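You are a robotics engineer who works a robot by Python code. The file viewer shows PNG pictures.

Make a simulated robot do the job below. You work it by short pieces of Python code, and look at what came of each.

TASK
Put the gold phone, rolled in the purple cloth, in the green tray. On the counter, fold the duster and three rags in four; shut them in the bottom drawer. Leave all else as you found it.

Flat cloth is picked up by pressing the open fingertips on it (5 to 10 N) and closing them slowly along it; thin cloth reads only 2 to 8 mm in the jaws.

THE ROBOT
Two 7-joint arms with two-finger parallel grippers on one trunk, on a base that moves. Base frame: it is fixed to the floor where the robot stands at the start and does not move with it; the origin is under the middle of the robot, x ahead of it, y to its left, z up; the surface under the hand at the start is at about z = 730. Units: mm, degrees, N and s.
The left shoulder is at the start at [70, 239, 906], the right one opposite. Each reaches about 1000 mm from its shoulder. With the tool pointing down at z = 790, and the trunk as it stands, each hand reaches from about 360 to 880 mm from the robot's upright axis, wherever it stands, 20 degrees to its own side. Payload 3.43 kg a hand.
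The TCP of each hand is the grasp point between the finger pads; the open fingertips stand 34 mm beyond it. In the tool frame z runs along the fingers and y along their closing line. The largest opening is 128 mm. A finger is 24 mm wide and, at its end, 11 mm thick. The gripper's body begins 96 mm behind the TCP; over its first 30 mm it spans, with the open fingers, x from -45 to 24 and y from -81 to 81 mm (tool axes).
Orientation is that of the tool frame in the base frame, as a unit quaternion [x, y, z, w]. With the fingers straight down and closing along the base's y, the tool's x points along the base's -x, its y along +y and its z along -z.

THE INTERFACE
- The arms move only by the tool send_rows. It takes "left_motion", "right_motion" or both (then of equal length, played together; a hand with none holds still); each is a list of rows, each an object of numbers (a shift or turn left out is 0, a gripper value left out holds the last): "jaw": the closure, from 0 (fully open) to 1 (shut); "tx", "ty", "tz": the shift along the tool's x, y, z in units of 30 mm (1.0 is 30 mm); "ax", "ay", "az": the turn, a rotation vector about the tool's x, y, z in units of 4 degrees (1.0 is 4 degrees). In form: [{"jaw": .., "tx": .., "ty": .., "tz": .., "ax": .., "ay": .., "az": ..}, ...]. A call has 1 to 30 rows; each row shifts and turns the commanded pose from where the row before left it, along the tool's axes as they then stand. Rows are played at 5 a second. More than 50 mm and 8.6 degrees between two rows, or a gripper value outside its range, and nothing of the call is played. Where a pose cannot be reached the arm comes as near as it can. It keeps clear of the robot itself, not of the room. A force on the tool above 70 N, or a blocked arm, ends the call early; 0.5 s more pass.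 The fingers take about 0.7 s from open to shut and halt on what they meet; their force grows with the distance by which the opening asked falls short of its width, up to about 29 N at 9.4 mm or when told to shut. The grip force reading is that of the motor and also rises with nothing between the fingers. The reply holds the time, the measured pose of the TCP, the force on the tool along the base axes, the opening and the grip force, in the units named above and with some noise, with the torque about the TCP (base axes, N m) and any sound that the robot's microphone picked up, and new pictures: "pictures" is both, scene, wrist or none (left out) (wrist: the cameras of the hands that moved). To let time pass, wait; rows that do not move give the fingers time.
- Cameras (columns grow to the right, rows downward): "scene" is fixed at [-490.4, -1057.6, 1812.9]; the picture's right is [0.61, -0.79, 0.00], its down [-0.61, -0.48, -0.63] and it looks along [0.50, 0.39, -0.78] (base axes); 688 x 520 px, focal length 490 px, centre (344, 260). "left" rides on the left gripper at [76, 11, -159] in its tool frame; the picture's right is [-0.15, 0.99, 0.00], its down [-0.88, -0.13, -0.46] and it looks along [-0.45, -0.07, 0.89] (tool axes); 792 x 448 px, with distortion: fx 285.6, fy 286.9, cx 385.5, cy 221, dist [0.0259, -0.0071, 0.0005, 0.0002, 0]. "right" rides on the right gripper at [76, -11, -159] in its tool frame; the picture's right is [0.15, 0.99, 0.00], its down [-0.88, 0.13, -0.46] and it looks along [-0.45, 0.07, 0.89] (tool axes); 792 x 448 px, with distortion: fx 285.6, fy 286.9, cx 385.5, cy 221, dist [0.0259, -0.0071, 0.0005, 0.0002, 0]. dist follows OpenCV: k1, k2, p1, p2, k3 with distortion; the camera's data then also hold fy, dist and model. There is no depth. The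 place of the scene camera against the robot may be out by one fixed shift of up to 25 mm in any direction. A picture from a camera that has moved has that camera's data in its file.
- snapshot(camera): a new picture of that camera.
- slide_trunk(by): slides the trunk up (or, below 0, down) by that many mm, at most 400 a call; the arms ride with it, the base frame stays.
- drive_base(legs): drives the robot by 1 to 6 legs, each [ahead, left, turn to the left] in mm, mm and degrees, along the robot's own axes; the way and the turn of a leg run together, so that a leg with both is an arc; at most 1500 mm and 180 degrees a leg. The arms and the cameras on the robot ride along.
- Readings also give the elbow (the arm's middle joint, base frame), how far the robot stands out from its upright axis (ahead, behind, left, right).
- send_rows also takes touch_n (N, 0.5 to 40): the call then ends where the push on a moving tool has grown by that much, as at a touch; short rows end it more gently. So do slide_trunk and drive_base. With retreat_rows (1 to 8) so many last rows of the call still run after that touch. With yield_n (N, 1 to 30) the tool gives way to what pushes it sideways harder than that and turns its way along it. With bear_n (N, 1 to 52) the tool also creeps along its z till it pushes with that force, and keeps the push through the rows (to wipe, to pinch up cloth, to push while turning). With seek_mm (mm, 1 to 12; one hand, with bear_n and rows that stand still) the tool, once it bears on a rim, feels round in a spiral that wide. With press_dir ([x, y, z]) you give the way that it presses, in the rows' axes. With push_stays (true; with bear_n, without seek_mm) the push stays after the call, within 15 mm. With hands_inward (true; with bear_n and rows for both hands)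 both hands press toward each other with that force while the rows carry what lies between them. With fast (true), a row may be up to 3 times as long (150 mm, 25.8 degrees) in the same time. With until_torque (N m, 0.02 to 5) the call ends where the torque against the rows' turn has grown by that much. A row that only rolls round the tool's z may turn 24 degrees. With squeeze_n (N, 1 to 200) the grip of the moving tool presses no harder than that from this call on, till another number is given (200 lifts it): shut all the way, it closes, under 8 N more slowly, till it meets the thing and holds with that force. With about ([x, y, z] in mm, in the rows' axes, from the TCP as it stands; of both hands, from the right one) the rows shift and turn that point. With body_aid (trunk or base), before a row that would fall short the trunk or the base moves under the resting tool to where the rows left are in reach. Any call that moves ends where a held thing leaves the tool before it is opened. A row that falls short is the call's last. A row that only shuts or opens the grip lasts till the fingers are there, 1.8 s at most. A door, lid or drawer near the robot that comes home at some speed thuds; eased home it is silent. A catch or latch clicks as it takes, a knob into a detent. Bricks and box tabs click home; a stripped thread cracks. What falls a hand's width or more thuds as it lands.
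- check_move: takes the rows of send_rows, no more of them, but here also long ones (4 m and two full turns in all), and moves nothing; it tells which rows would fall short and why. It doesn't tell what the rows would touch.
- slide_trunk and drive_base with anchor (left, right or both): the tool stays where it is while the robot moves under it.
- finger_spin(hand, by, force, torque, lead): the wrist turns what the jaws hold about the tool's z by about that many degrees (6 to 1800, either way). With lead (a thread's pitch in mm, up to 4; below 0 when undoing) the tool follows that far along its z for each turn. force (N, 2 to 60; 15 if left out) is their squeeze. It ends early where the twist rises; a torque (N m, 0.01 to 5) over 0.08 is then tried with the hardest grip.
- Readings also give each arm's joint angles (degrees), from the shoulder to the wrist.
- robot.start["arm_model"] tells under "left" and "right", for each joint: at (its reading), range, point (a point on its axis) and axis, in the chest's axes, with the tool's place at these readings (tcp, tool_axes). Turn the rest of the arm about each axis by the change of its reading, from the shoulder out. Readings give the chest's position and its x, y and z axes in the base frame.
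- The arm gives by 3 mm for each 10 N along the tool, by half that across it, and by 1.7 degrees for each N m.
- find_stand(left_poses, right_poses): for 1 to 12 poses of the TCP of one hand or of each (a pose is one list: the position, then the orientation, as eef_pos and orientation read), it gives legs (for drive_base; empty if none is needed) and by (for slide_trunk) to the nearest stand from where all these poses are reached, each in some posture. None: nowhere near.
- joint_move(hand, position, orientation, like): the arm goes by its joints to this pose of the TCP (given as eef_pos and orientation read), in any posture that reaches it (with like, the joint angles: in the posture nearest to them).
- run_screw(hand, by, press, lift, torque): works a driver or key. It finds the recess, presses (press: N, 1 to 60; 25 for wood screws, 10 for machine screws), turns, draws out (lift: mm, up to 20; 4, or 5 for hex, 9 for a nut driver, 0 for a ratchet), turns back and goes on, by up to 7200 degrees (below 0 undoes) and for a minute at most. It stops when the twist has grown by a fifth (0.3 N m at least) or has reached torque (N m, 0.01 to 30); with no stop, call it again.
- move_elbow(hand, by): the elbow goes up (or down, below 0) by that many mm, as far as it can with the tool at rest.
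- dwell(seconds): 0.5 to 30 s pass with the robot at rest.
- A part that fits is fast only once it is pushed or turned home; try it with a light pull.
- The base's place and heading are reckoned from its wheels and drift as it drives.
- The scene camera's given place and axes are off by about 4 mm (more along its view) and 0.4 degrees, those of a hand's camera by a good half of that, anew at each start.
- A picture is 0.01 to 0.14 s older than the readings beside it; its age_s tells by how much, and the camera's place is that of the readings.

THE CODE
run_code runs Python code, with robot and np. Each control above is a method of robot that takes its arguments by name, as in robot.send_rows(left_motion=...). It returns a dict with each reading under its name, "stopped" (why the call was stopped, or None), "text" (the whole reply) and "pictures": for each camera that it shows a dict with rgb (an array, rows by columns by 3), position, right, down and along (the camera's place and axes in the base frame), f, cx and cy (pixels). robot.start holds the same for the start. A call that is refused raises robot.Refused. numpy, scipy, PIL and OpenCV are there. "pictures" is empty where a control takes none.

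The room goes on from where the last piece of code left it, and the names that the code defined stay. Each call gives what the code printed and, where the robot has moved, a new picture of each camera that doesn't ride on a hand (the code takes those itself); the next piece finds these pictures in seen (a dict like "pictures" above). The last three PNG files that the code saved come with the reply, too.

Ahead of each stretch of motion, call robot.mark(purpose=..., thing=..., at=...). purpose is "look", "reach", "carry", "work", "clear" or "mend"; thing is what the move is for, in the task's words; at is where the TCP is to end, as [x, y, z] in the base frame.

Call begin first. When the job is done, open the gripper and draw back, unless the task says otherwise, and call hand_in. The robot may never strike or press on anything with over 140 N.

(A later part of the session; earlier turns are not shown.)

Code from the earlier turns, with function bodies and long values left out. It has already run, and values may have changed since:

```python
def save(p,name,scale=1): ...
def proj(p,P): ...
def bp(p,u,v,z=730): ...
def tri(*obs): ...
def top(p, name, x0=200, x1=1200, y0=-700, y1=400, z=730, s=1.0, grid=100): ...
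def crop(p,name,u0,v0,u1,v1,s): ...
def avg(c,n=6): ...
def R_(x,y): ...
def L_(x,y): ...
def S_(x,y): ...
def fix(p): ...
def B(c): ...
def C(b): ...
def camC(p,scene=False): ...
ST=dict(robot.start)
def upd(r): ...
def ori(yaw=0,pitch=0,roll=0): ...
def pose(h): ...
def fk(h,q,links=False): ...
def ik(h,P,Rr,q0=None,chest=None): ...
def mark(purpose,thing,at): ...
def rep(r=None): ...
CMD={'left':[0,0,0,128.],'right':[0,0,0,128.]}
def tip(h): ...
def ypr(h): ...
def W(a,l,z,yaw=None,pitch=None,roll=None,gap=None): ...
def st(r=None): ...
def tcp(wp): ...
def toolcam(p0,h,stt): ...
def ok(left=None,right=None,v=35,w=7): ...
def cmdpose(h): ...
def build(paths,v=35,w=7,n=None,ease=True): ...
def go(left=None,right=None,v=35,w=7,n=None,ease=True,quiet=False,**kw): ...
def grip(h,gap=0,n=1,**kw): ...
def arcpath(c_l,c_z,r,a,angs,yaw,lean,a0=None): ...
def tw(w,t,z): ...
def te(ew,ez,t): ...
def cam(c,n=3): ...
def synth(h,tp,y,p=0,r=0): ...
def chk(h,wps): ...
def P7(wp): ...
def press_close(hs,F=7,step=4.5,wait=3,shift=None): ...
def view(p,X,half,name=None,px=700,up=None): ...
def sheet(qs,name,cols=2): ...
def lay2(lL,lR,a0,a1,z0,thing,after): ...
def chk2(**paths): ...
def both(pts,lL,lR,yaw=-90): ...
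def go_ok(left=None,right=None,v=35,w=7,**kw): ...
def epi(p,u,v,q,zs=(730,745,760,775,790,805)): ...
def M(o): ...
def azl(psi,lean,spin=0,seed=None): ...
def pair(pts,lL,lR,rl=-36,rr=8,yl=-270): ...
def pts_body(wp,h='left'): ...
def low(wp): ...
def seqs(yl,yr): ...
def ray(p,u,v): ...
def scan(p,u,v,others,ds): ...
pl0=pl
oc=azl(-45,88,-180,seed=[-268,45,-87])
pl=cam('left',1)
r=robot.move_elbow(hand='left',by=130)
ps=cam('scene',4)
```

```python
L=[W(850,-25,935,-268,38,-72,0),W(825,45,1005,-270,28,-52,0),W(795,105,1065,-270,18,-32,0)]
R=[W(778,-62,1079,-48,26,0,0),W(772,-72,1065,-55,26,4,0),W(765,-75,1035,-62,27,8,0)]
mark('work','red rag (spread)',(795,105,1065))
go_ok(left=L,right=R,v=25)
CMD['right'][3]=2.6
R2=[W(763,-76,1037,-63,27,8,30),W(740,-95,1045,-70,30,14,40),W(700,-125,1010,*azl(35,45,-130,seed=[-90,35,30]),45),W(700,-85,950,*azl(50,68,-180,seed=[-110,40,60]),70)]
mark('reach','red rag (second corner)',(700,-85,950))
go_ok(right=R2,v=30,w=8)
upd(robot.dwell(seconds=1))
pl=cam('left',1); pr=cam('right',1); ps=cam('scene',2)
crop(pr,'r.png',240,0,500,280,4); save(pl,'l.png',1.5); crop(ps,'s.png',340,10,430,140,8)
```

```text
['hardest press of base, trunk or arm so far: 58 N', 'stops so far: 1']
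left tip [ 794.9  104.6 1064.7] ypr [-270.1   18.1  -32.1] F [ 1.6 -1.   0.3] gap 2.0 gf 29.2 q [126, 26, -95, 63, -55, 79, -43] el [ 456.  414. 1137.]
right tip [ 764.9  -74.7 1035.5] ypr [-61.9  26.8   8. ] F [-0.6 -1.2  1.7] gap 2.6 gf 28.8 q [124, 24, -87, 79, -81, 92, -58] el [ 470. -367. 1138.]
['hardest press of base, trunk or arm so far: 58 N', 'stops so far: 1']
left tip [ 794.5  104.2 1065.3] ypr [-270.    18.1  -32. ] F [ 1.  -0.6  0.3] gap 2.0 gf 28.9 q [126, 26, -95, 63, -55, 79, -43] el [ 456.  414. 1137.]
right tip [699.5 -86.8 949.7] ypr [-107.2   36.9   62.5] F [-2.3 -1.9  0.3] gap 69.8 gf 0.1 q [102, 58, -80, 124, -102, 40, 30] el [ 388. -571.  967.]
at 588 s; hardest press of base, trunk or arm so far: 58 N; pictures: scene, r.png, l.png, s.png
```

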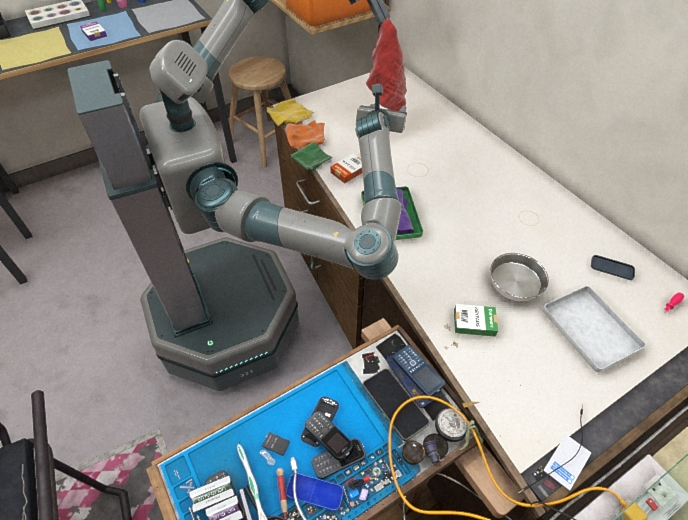

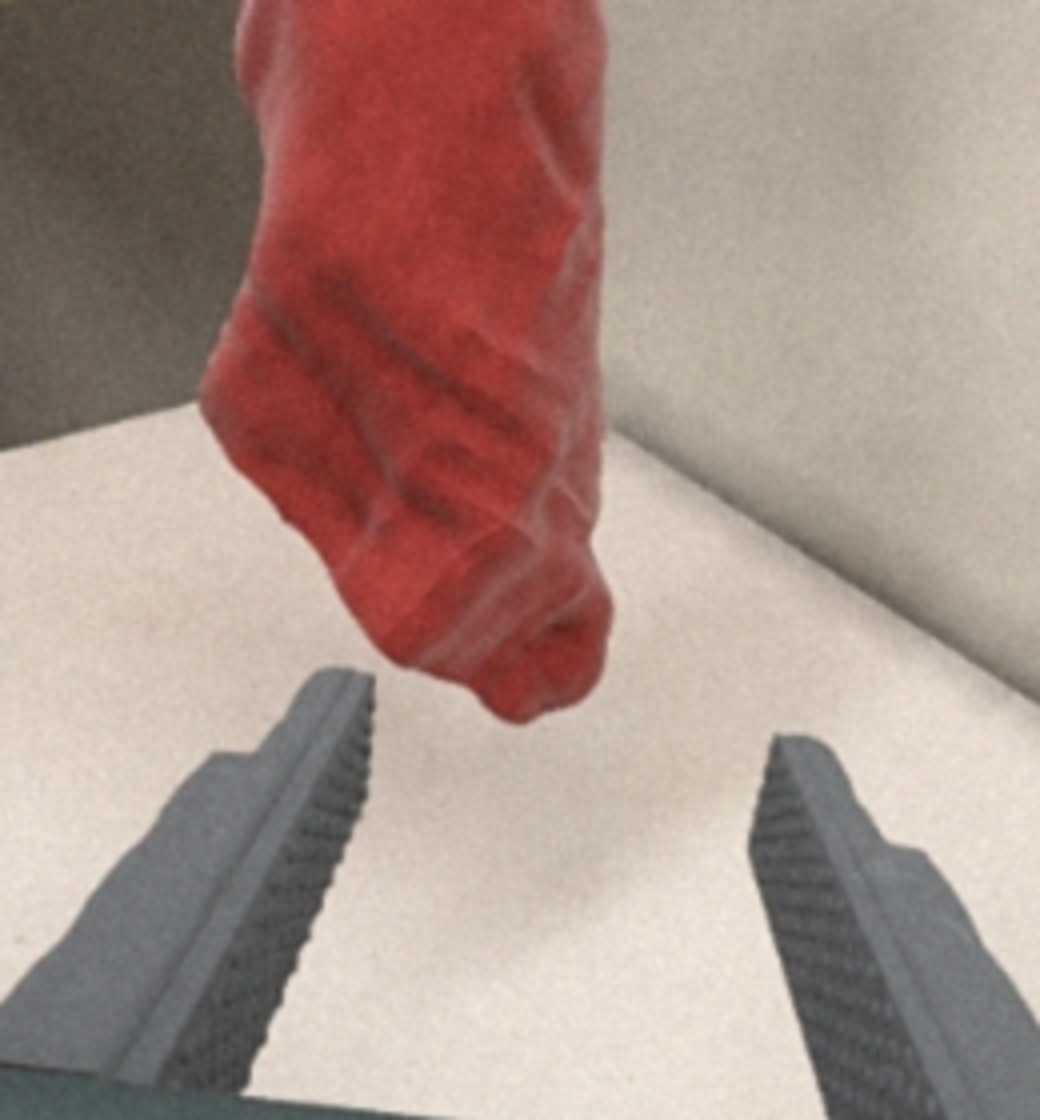

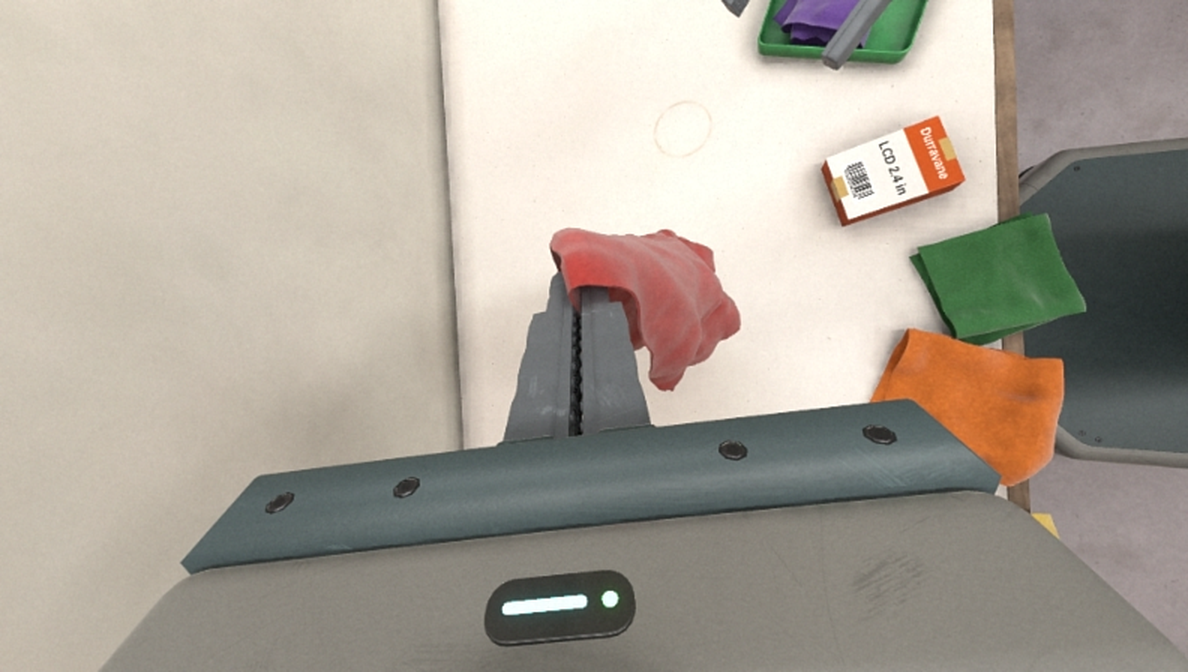

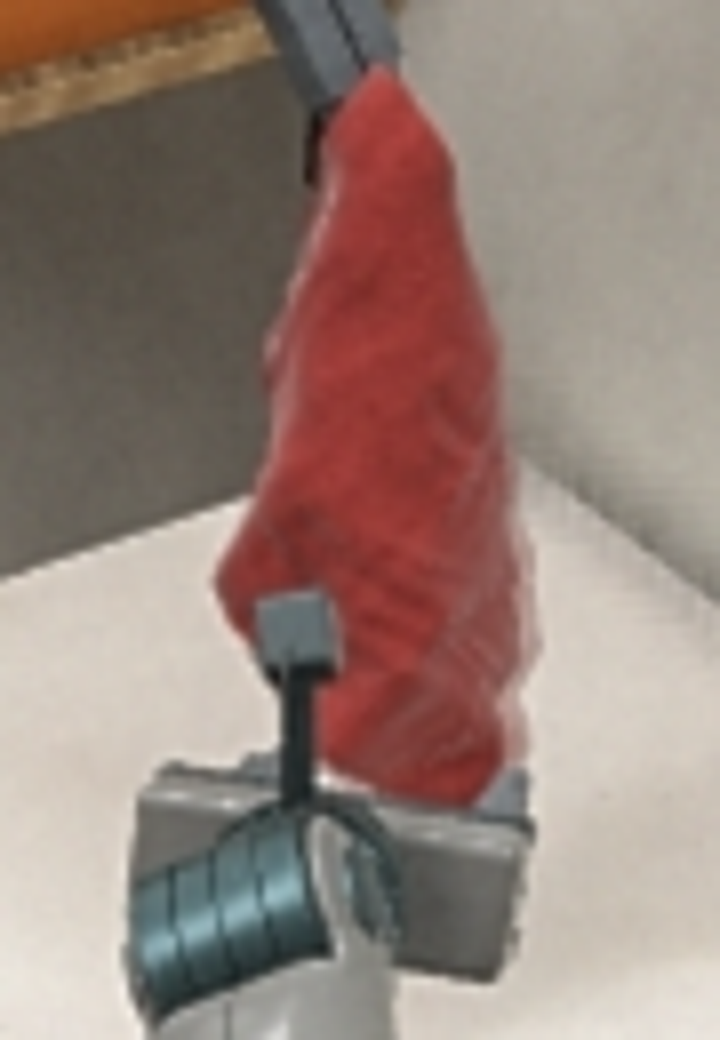

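```python
L=[W(790,110,1065,-195,18,-30,0),W(785,115,1068,-120,18,-30,0)]
mark('work','red rag (spread)',(785,115,1068))
go_ok(left=L,w=6)
upd(robot.dwell(seconds=1))
pl=cam('left',1); pr=cam('right',1); ps=cam('scene',1)
crop(pr,'r.png',240,0,500,280,4); save(pl,'l.png',1.5); crop(ps,'s.png',340,10,430,140,8)
```

```text
['hardest press of base, trunk or arm so far: 58 N', 'stops so far: 1']
left tip [ 785.5  114.7 1067.8] ypr [-120.4   18.3  -29.9] F [ 1.4 -1.4  0.5] gap 2.0 gf 29.3 q [139, 24, -122, 65, -33, 70, 96] el [ 410.  398. 1200.]
right tip [699.9 -86.1 949.7] ypr [-107.3   36.9   62.3] F [-2.6 -1.7  0.1] gap 69.8 gf 0.0 q [102, 57, -80, 124, -102, 40, 30] el [ 389. -570.  967.]
at 597 s; hardest press of base, trunk or arm so far: 58 N; pictures: scene, r.png, l.png, s.png
```

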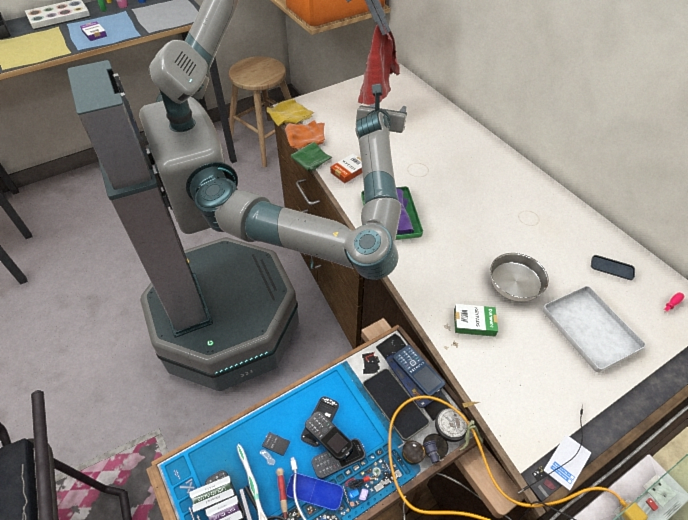

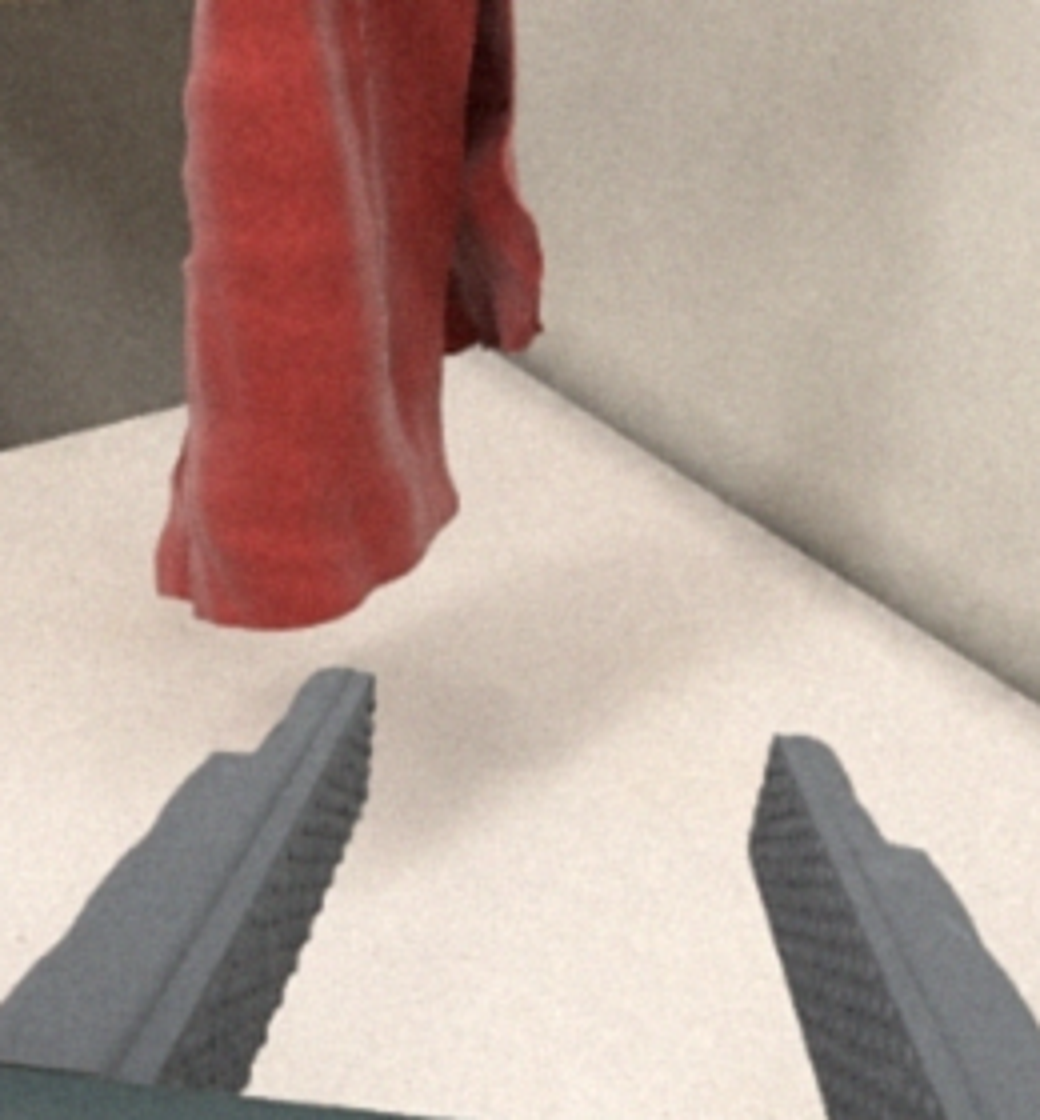

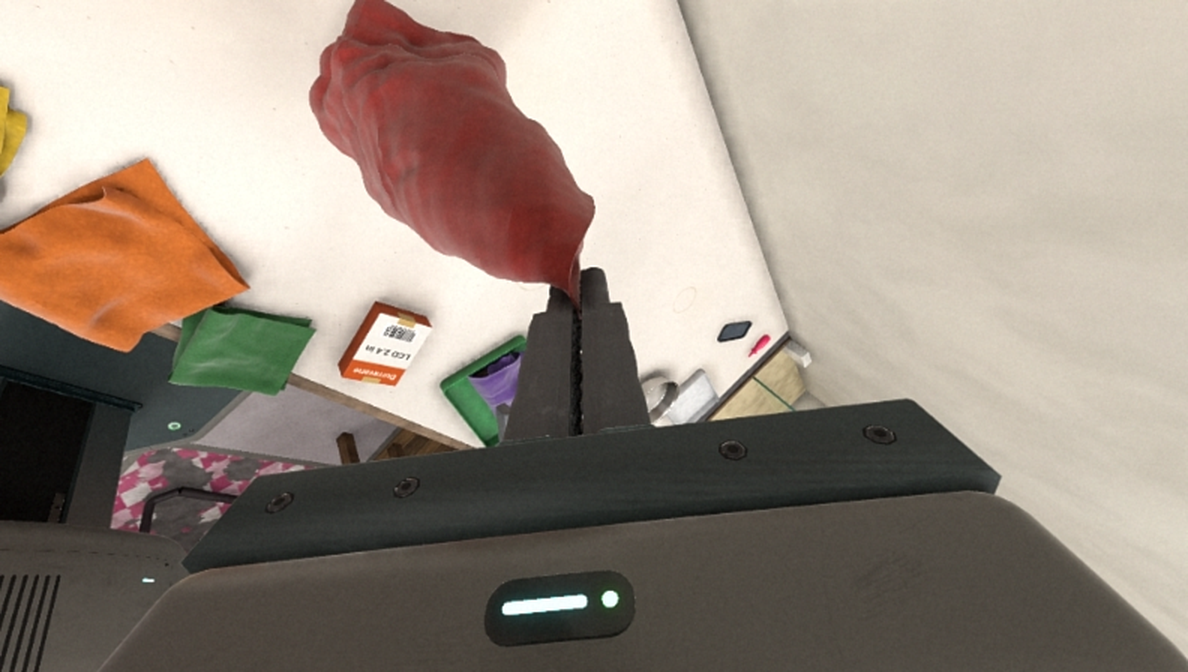

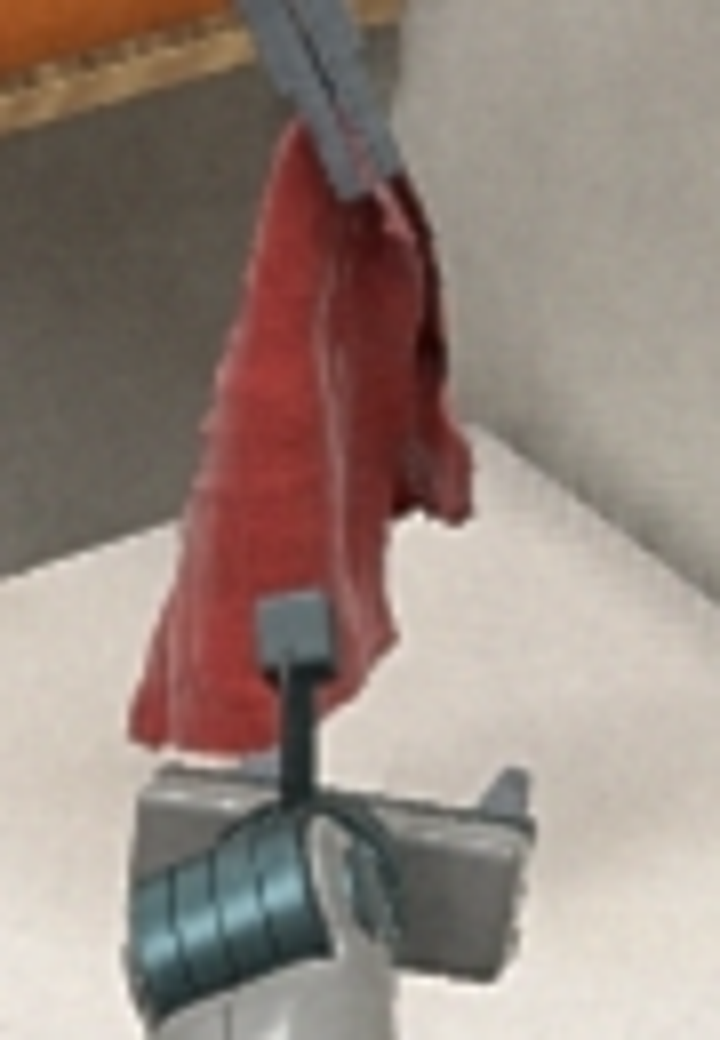

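```python
L=[W(765,120,1068,-170,10,-34,0),W(745,125,1068,-225,4,-36,0)]
mark('work','red rag (spread)',(745,125,1068))
go_ok(left=L,w=6)
upd(robot.dwell(seconds=1))
pl=cam('left',1); pr=cam('right',1); ps=cam('scene',1)
crop(pr,'r.png',200,0,460,280,4); save(pl,'l.png',1.5); crop(ps,'s.png',330,10,420,140,8)
```

```text
['hardest press of base, trunk or arm so far: 58 N', 'stops so far: 1']
left tip [ 744.9  125.4 1068.2] ypr [-224.6    3.7  -35.9] F [ 1.4 -1.3  0.1] gap 2.0 gf 28.6 q [126, 27, -96, 57, -41, 90, -4] el [ 454.  421. 1135.]
right tip [700.  -86.  949.7] ypr [-107.3   36.9   62.3] F [-2.6 -1.6  0.5] gap 69.8 gf 0.0 q [102, 57, -80, 124, -102, 40, 30] el [ 389. -570.  967.]
at 603 s; hardest press of base, trunk or arm so far: 58 N; pictures: scene, r.png, l.png, s.png
```

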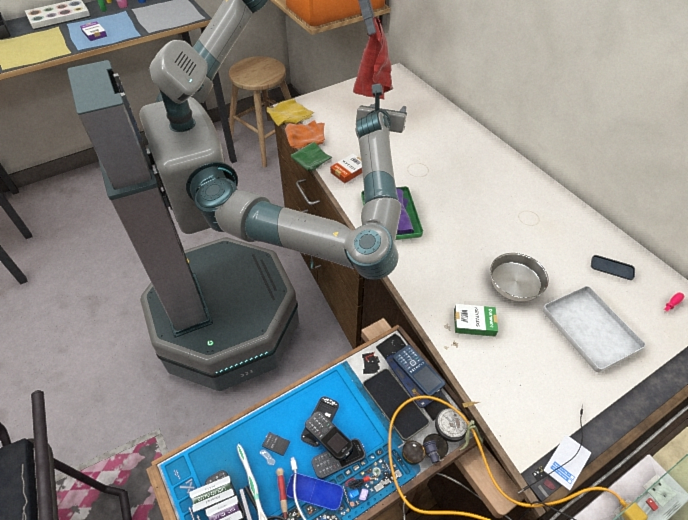

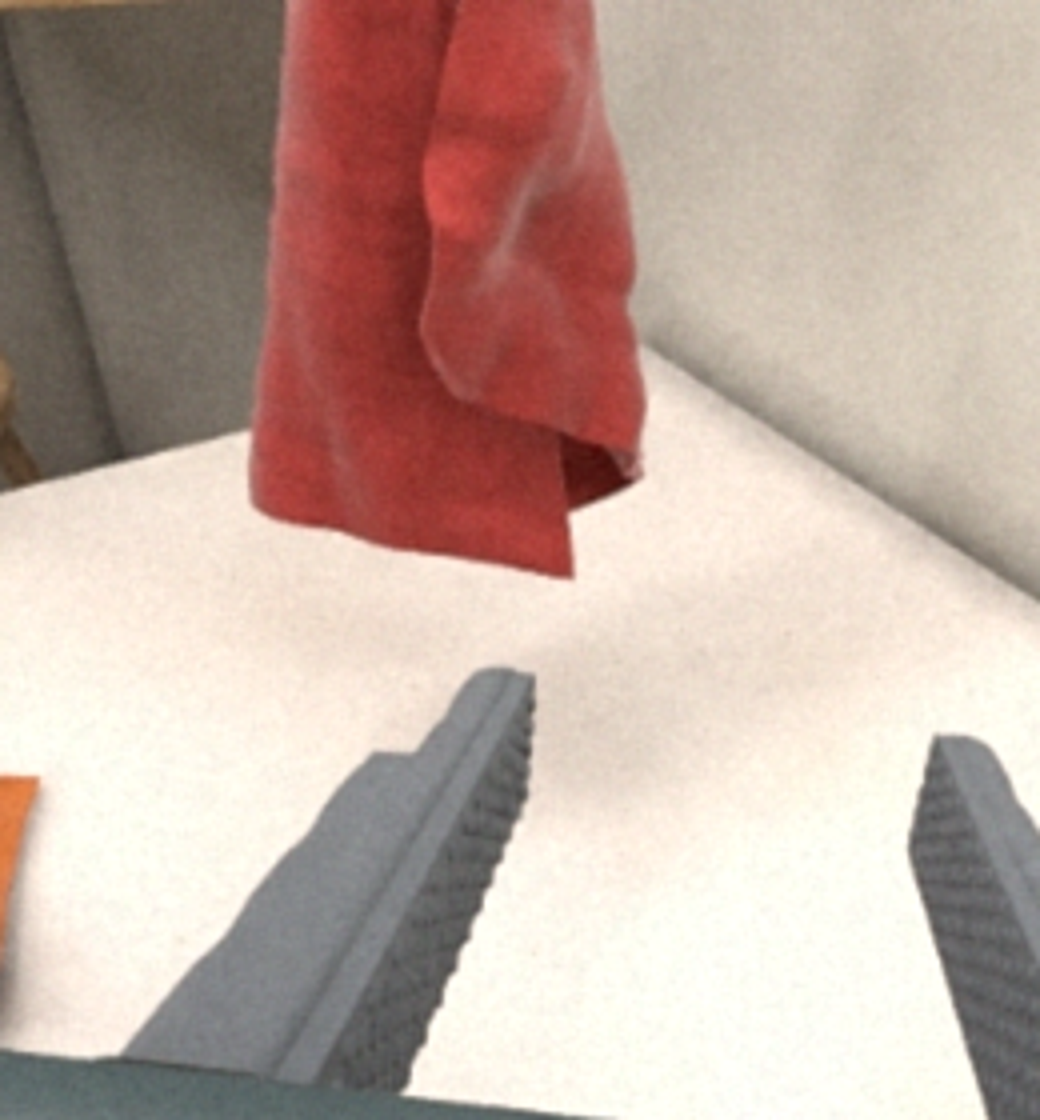

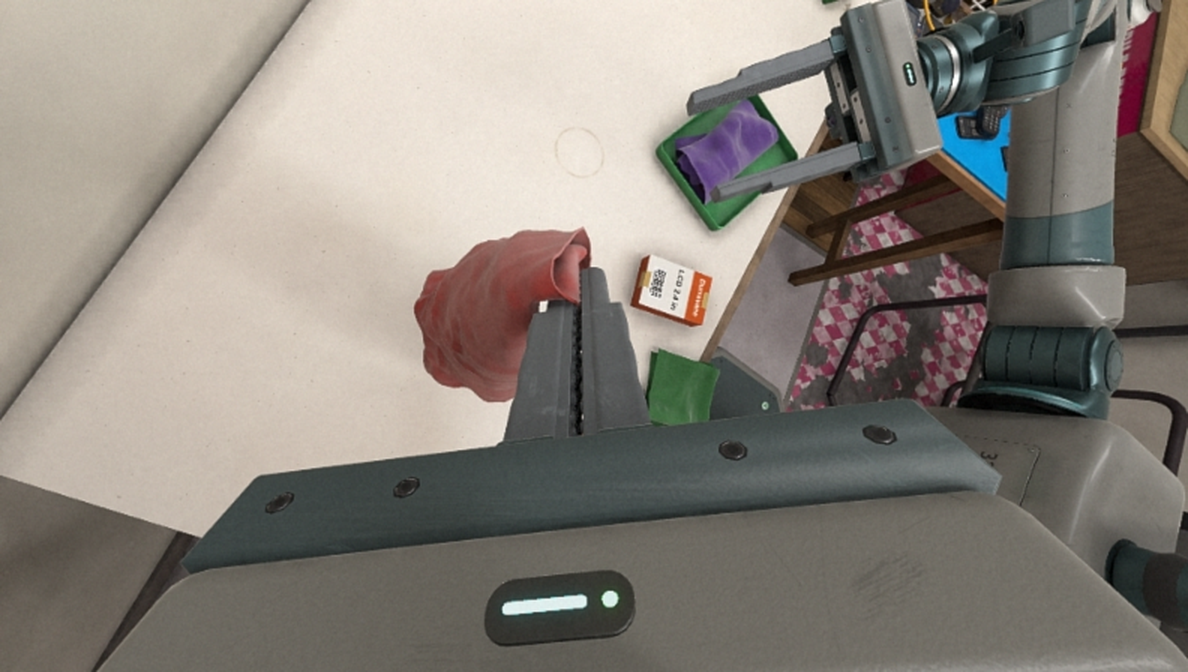

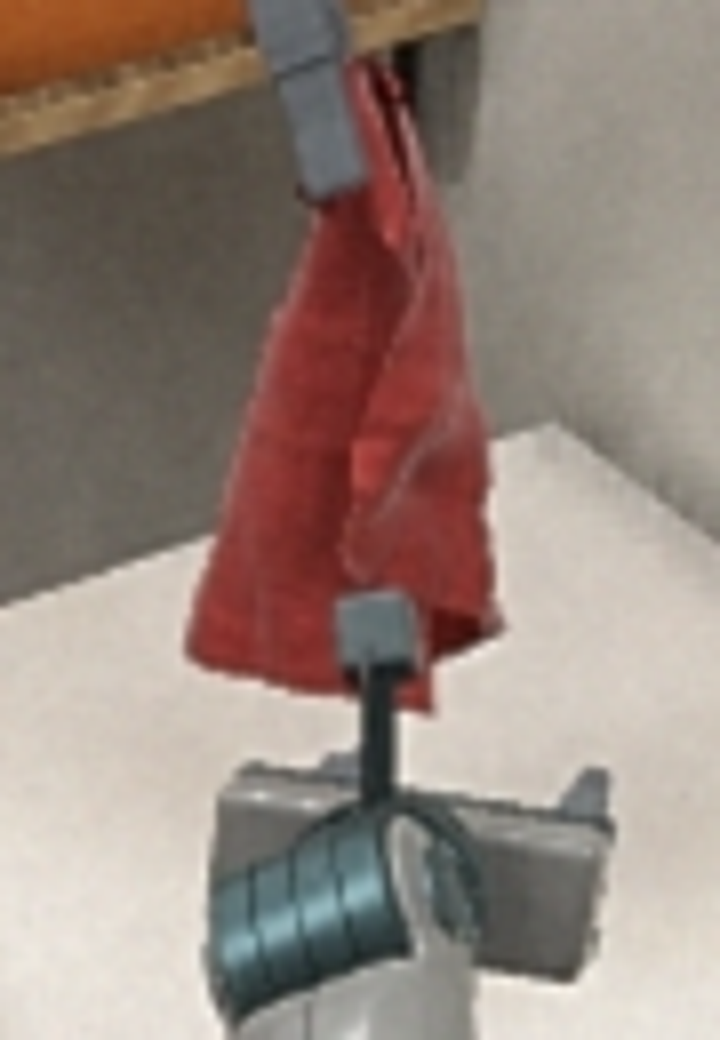

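```python
k,e=tri((pr,343.5,144.5),(ps,384.1,99.2)); print('K1',k,e)
print('fold',tri((pr,263,124),(ps,353.4,92)))
print('Q',tri((pr,315,99),(ps,375,82.5)))
oR=azl(88,74,-180,seed=[-92,2,74]); print(oR)
L=[W(725,125,1068,-262,-3,-34,0)]
R=[W(722,-45,905,*oR,60)]
print(ok(left=L,right=R,v=25,w=5))
print(chk2(left=L*3,right=R+[W(725,95,850,*oR,40),W(725,0,1000,-90,10,10,0)]))
import inspect; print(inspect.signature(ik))
```

```text
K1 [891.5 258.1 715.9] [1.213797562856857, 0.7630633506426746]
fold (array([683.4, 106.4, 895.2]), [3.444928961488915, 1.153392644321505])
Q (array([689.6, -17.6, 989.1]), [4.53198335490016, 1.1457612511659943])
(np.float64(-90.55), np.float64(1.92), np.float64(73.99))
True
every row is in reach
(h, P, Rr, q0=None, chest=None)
at 603 s; hardest press of base, trunk or arm so far: 58 N; pictures: scene
```

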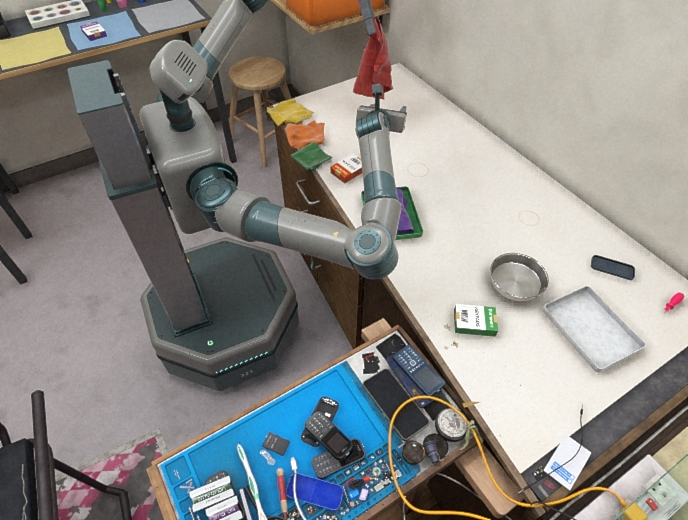

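```python
mark('reach','red rag (second corner)',(722,-45,905))
go(left=L,right=R,v=25,w=5)
pl=cam('left',1); pr=cam('right',1); ps=cam('scene',1)
crop(pr,'r.png',250,0,510,280,4); save(pl,'l.png',1.5); crop(ps,'s.png',325,10,415,140,8)
```

```text
['hardest press of base, trunk or arm so far: 58 N', 'stops so far: 1']
left tip [ 725.3  125.1 1068.3] ypr [-261.9   -2.8  -34.1] F [ 1.9 -1.6 -0.2] gap 2.0 gf 29.1 q [123, 25, -90, 53, -42, 100, -41] el [ 469.  403. 1126.]
right tip [721.6 -44.3 904.9] ypr [-90.5   1.8  74.1] F [-1.7 -0.  -1.1] gap 59.8 gf 0.1 q [80, 44, -62, 92, -45, 56, -50] el [ 463. -504.  864.]
at 607 s; hardest press of base, trunk or arm so far: 58 N; pictures: scene, r.png, l.png, s.png
```

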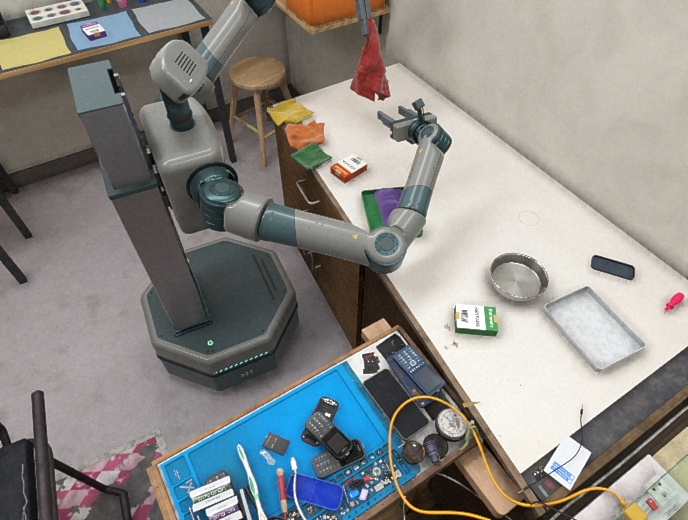

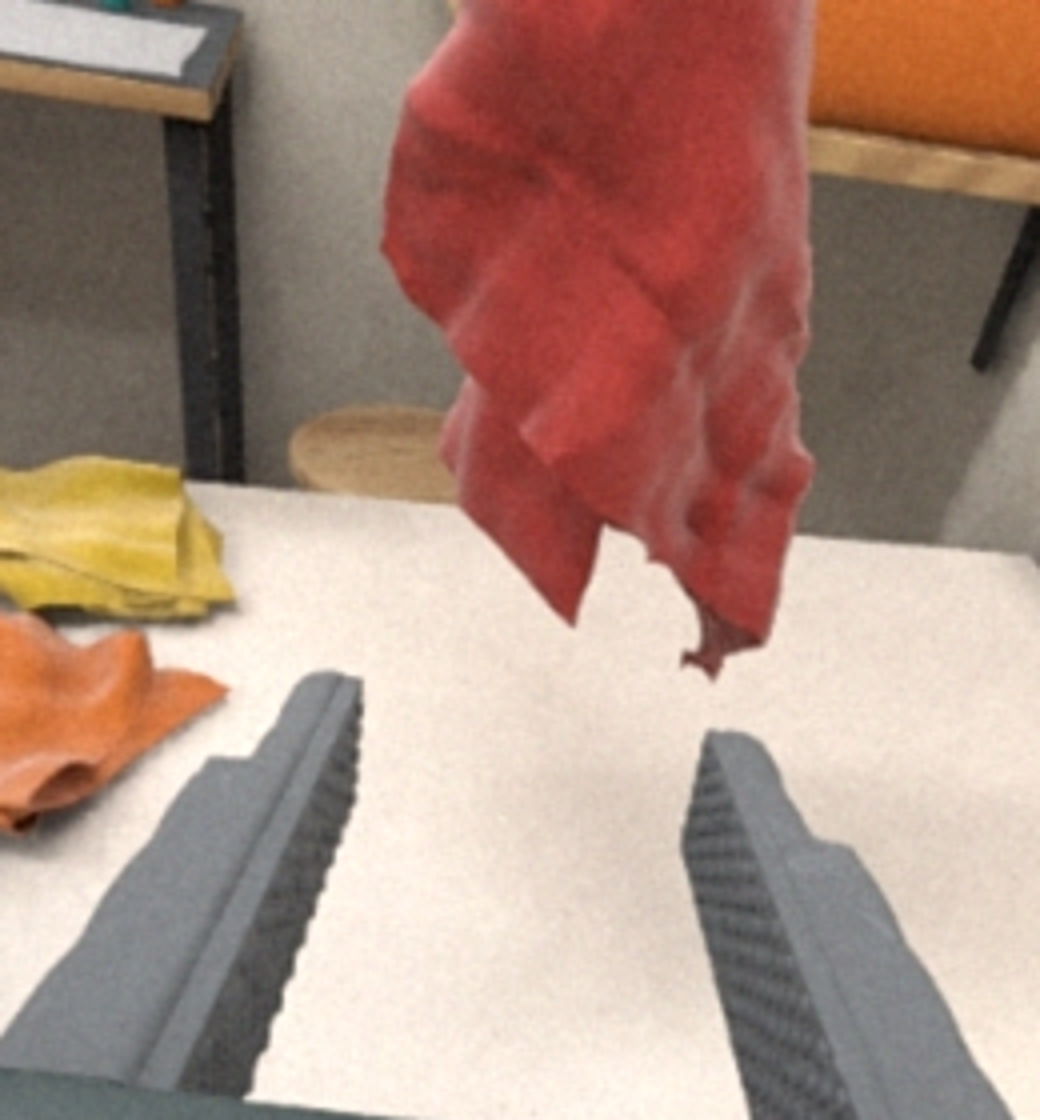

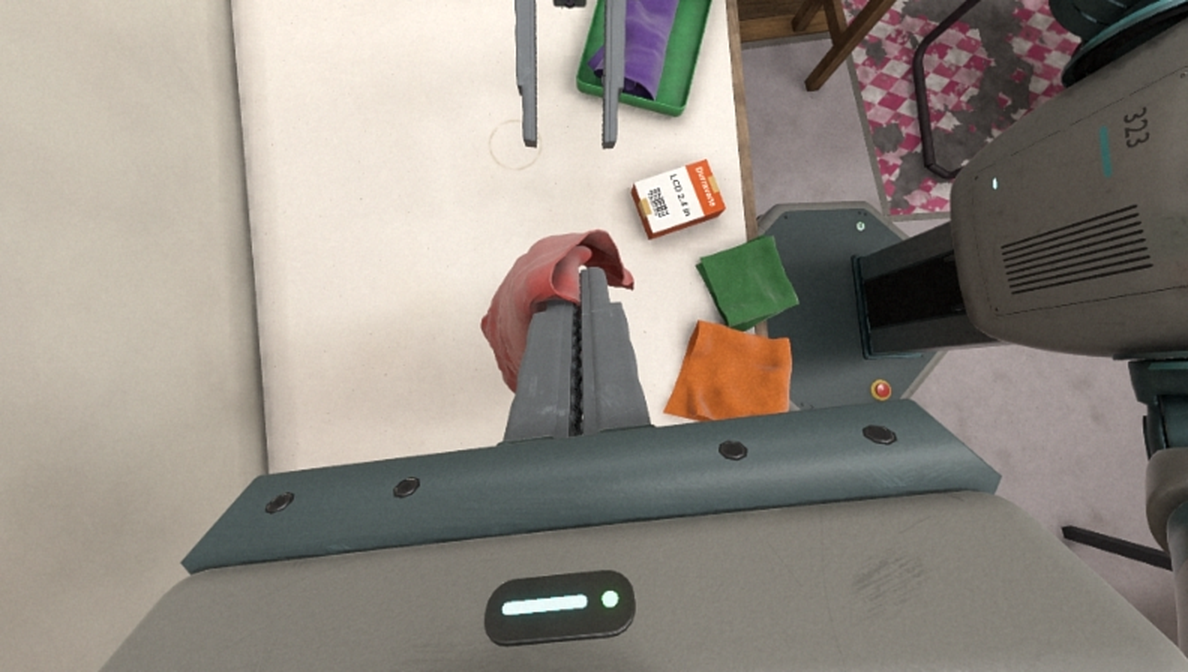

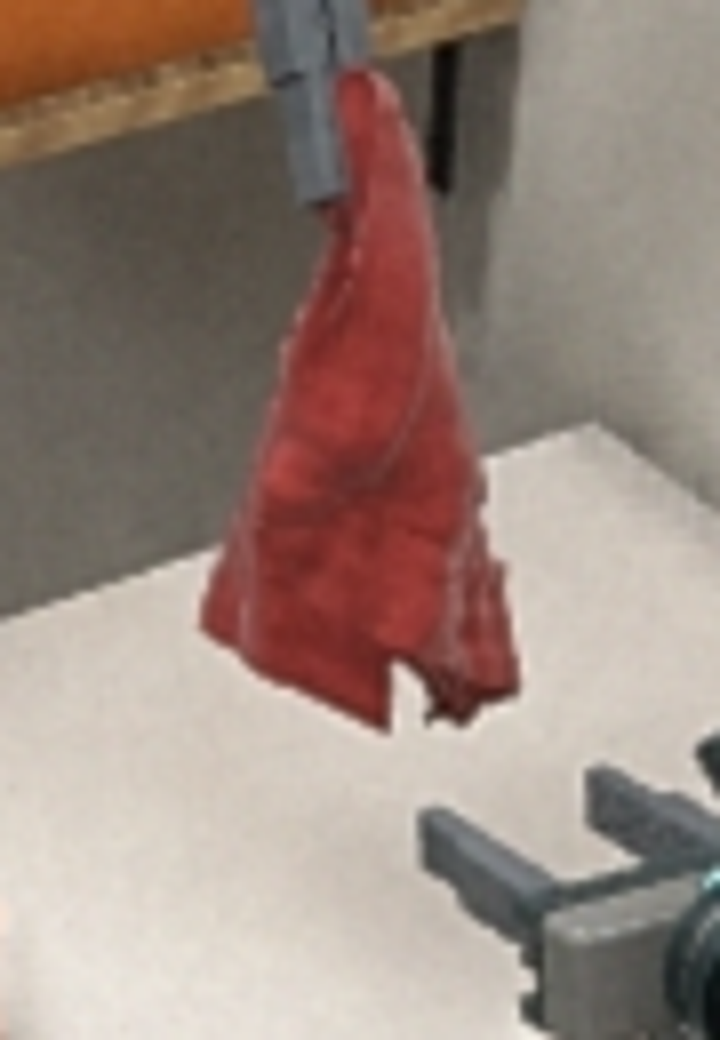

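```python
k,e=tri((pr,393.7,156.5),(ps,373.6,101.6)); print('K1',k,e,proj(pl,k))
print('edge top',tri((pr,401,131),(ps,374,92.3)))
print('fold',tri((pr,360.3,114),(ps,350,88.5)))
print('b',tri((pr,365.5,126),(ps,355.5,93)))
print('Q',tri((pr,345.3,61),(pl,422,192)))
print('outer bottom',tri((pr,413,140),(ps,378.5,96)))
print('far corner',tri((pr,428.5,170),(ps,382.7,100.7)))
scan(pr,393.7,156.5,[ps,pl],range(340,460,20))
```

```text
K1 [736.2  61.  870.3] [2.9242345056603813, 0.9469447528463474] [371.3 181.7]
edge top (array([739.6,  67.2, 898.5]), [1.5903686469589948, 0.4716690908490137])
fold (array([694.4, 154.3, 874.1]), [0.07884109254401032, 0.06770638569169472])
b (array([702.6, 128.5, 870.4]), [0.6321373192360902, 0.21472670657792503])
Q (array([677.8,  95.2, 948.1]), [0.6982546449232401, 0.5647315009732253])
outer bottom (array([749.8,  52.4, 894.5]), [5.311841576879098, 1.6042466537887916])
far corner (array([782. ,  79.5, 848.9]), [1.8574353830665011, 0.6385420885563688])
340 [739.  85. 860.] [array([371.1,  99.5]), array([369.6, 199.4])]
360 [741. 102. 850.] [array([369.1,  99.3]), array([368.7, 212.1])]
380 [743. 119. 840.] [array([367.1,  99.2]), array([368. , 224.4])]
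400 [745. 136. 830.] [array([365.2,  99.1]), array([367.2, 236.3])]
420 [747. 154. 820.] [array([363.3,  98.9]), array([366.5, 247.8])]
440 [749. 171. 810.] [array([361.5,  98.8]), array([365.7, 258.8])]
at 607 s; hardest press of base, trunk or arm so far: 58 N; pictures: none, as the robot has not moved
```

```python
pr0=pr
mark('reach','red rag (second corner)',(735,15,888))
r=robot.move_elbow(hand='right',by=120); upd(r); st()
oR=azl(96,72,-180,seed=[-88,-5,72]); print(oR)
go_ok(right=[W(742,12,892,*oR,52)],v=20)
pl=cam('left',1); pr=cam('right',1); ps=cam('scene',2)
crop(pr,'r.png',250,0,510,280,4); crop(ps,'s.png',340,60,420,130,10)
```

```text
left tip [ 725.4  125.4 1068.1] ypr [-261.8   -2.7  -34.1] F [ 2.1 -1.7  0.3] gap 2.0 gf 28.6 q [123, 25, -90, 53, -42, 100, -41] el [ 469.  403. 1126.]
right tip [721.9 -44.2 904.7] ypr [-90.5   1.7  74.1] F [-1.3  0.1 -0.8] gap 59.8 gf 0.1 q [106, 46, -103, 92, -10, 46, -77] el [ 447. -515.  986.]
(np.float64(-88.14), np.float64(-5.71), np.float64(71.91))
['hardest press of base, trunk or arm so far: 58 N', 'stops so far: 1']
left tip [ 725.3  125.6 1068.2] ypr [-261.8   -2.7  -34.1] F [ 1.9 -1.3  0.2] gap 2.0 gf 29.0 q [123, 25, -90, 53, -42, 100, -41] el [ 468.  404. 1126.]
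right tip [742.   11.9 891.8] ypr [-88.2  -5.5  72. ] F [-1.3  0.5 -1. ] gap 51.7 gf 0.0 q [103, 36, -102, 80, -9, 54, -80] el [ 496. -450.  986.]
at 610 s; hardest press of base, trunk or arm so far: 58 N; pictures: scene, r.png, s.png
```

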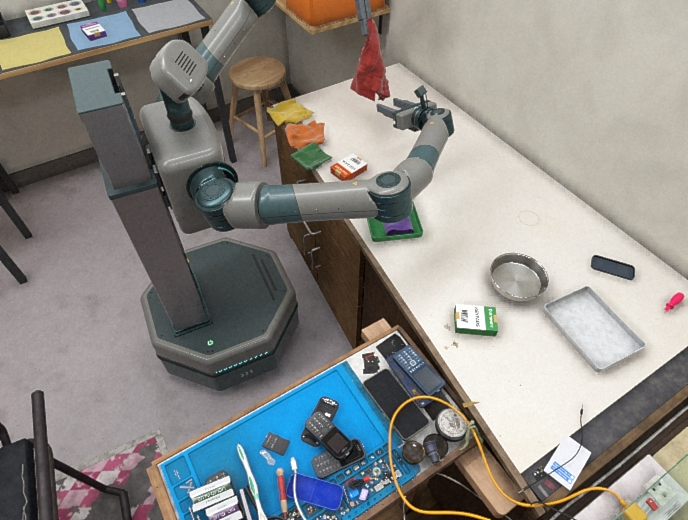

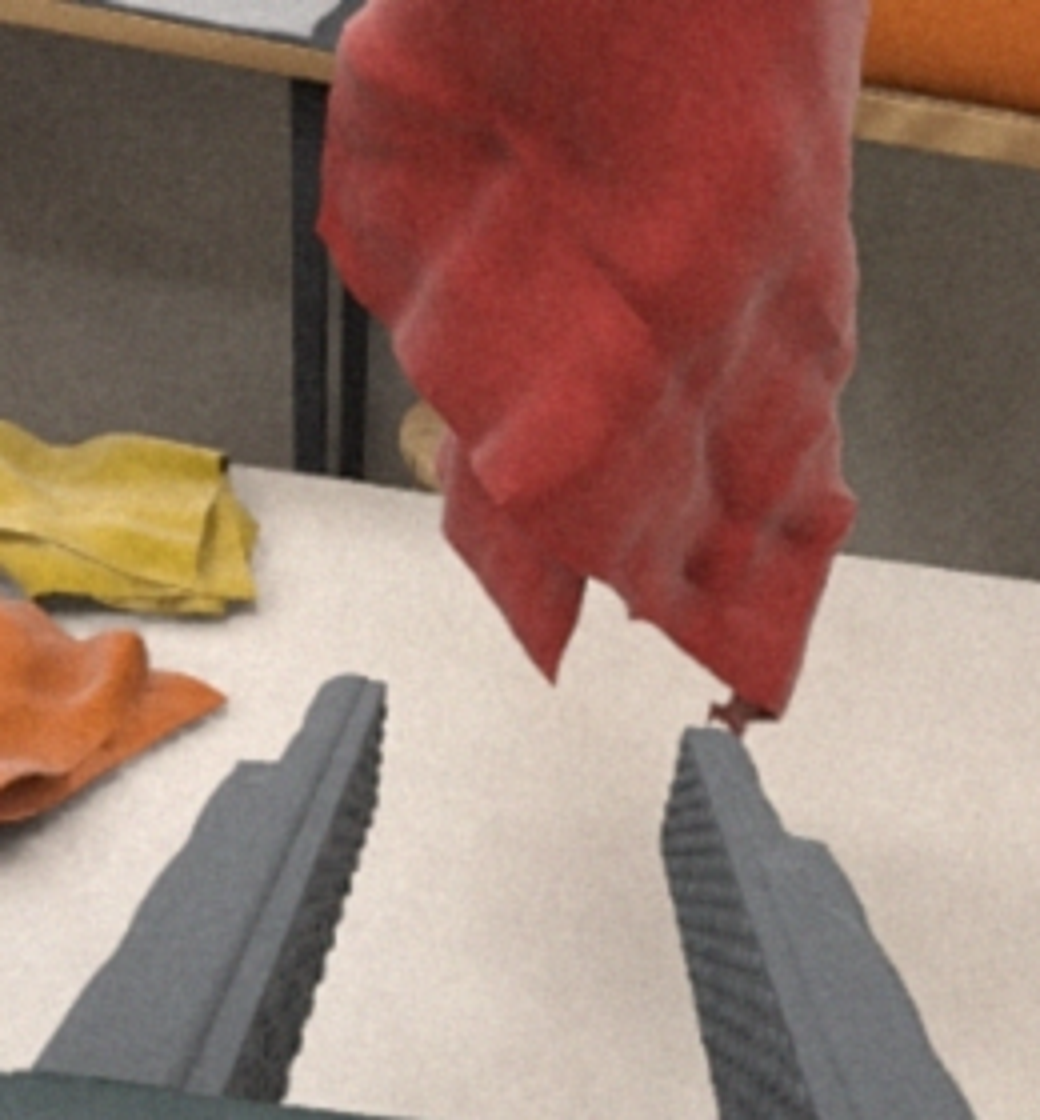

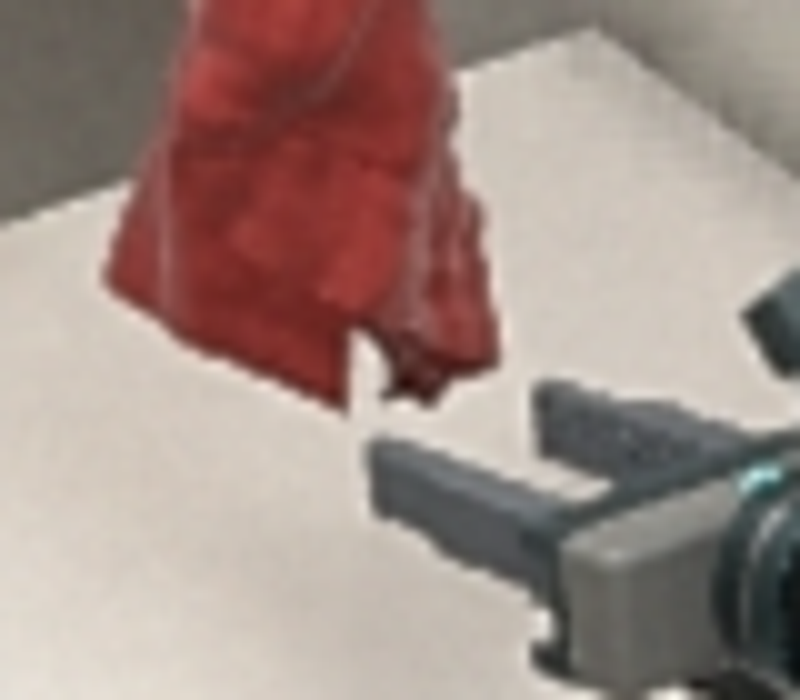

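```python
print('K1',tri((pr,388.5,171.5),(pr0,393.7,156.5)),tri((pr,388.5,171.5),(ps,374.7,101.6)))
print('outer pt',tri((pr,375,126),(pr0,387.5,115.7)))
print('outer pt2',tri((pr,407.8,154.3),(pr0,412,140)))
print('outer low',tri((pr,445,179),(pr0,442,160.5)))
print('far',tri((pr,427,179),(pr0,420,166)))
# check of the scene camera against the right fingertips
Rm=ori(*ypr('right')).as_matrix(); T=np.array(tip('right'))
for y in (-37,-26,26,37): print(np.round(proj(ps,T+Rm@np.array([12,y,0])),1))
```

```text
K1 (array([741.2,  95.7, 852.8]), [0.8846580757324833, 0.745209810021313]) (array([742.3,  66.7, 866.8]), [4.906803139466533, 1.3740615154031168])
outer pt (array([724.9,  69.8, 911.7]), [1.172211230612709, 0.9387689788031197])
outer pt2 (array([756.5,  85.2, 882.6]), [0.5058671760612001, 0.41137885917513606])
outer low (array([799.1,  94.7, 857.3]), [0.03336934239764841, 0.026039146121421403])
far (array([791.9, 173.8, 797.9]), [0.02786205783574193, 0.029863177082129516])
[372.6 101.9]
[375.5 100.9]
[388.9  96.1]
[391.7  95.1]
at 610 s; hardest press of base, trunk or arm so far: 58 N; pictures: none, as the robot has not moved
```

```python
oR2=azl(103,82,-180,seed=[-88,-13,82]); print(oR2)
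R=[W(748,50,874,*oR2,36),W(734,108,868,*oR2,34)]
print(low(R[-1]))
mark('reach','red rag (second corner)',(734,108,868))
go_ok(right=R[:1],v=18)
if ST['right_elbow'][2]>890: go_ok(right=R[1:],v=16)
pr=cam('right',1); ps=cam('scene',2)
crop(pr,'r.png',250,30,510,280,4); crop(ps,'s.png',340,60,420,130,10)
```

```text
(np.float64(-88.16), np.float64(-12.87), np.float64(81.79))
[843.  -5. 842.]
['hardest press of base, trunk or arm so far: 58 N', 'stops so far: 1']
left tip [ 725.2  125.7 1068.3] ypr [-261.9   -2.8  -34.1] F [ 1.3 -1.3  0.3] gap 2.0 gf 29.3 q [123, 25, -90, 53, -42, 100, -41] el [ 468.  404. 1126.]
right tip [747.3  50.3 873.6] ypr [-88.2 -12.9  81.7] F [-1.1  1.3 -1.3] gap 35.8 gf 0.0 q [93, 29, -95, 70, -4, 62, -88] el [ 527. -406.  927.]
['hardest press of base, trunk or arm so far: 58 N', 'stops so far: 1']
left tip [ 725.4  126.  1068.1] ypr [-261.8   -2.7  -34.1] F [ 1.7 -1.3  0.4] gap 2.0 gf 29.1 q [123, 25, -90, 53, -42, 100, -41] el [ 468.  404. 1126.]
right tip [734.8 107.9 868.3] ypr [-88.2 -12.8  81.7] F [-1.4  0.8 -1.6] gap 35.8 gf 0.0 q [94, 25, -96, 72, -3, 55, -89] el [ 538. -378.  928.]
at 614 s; hardest press of base, trunk or arm so far: 58 N; pictures: scene, r.png, s.png
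```

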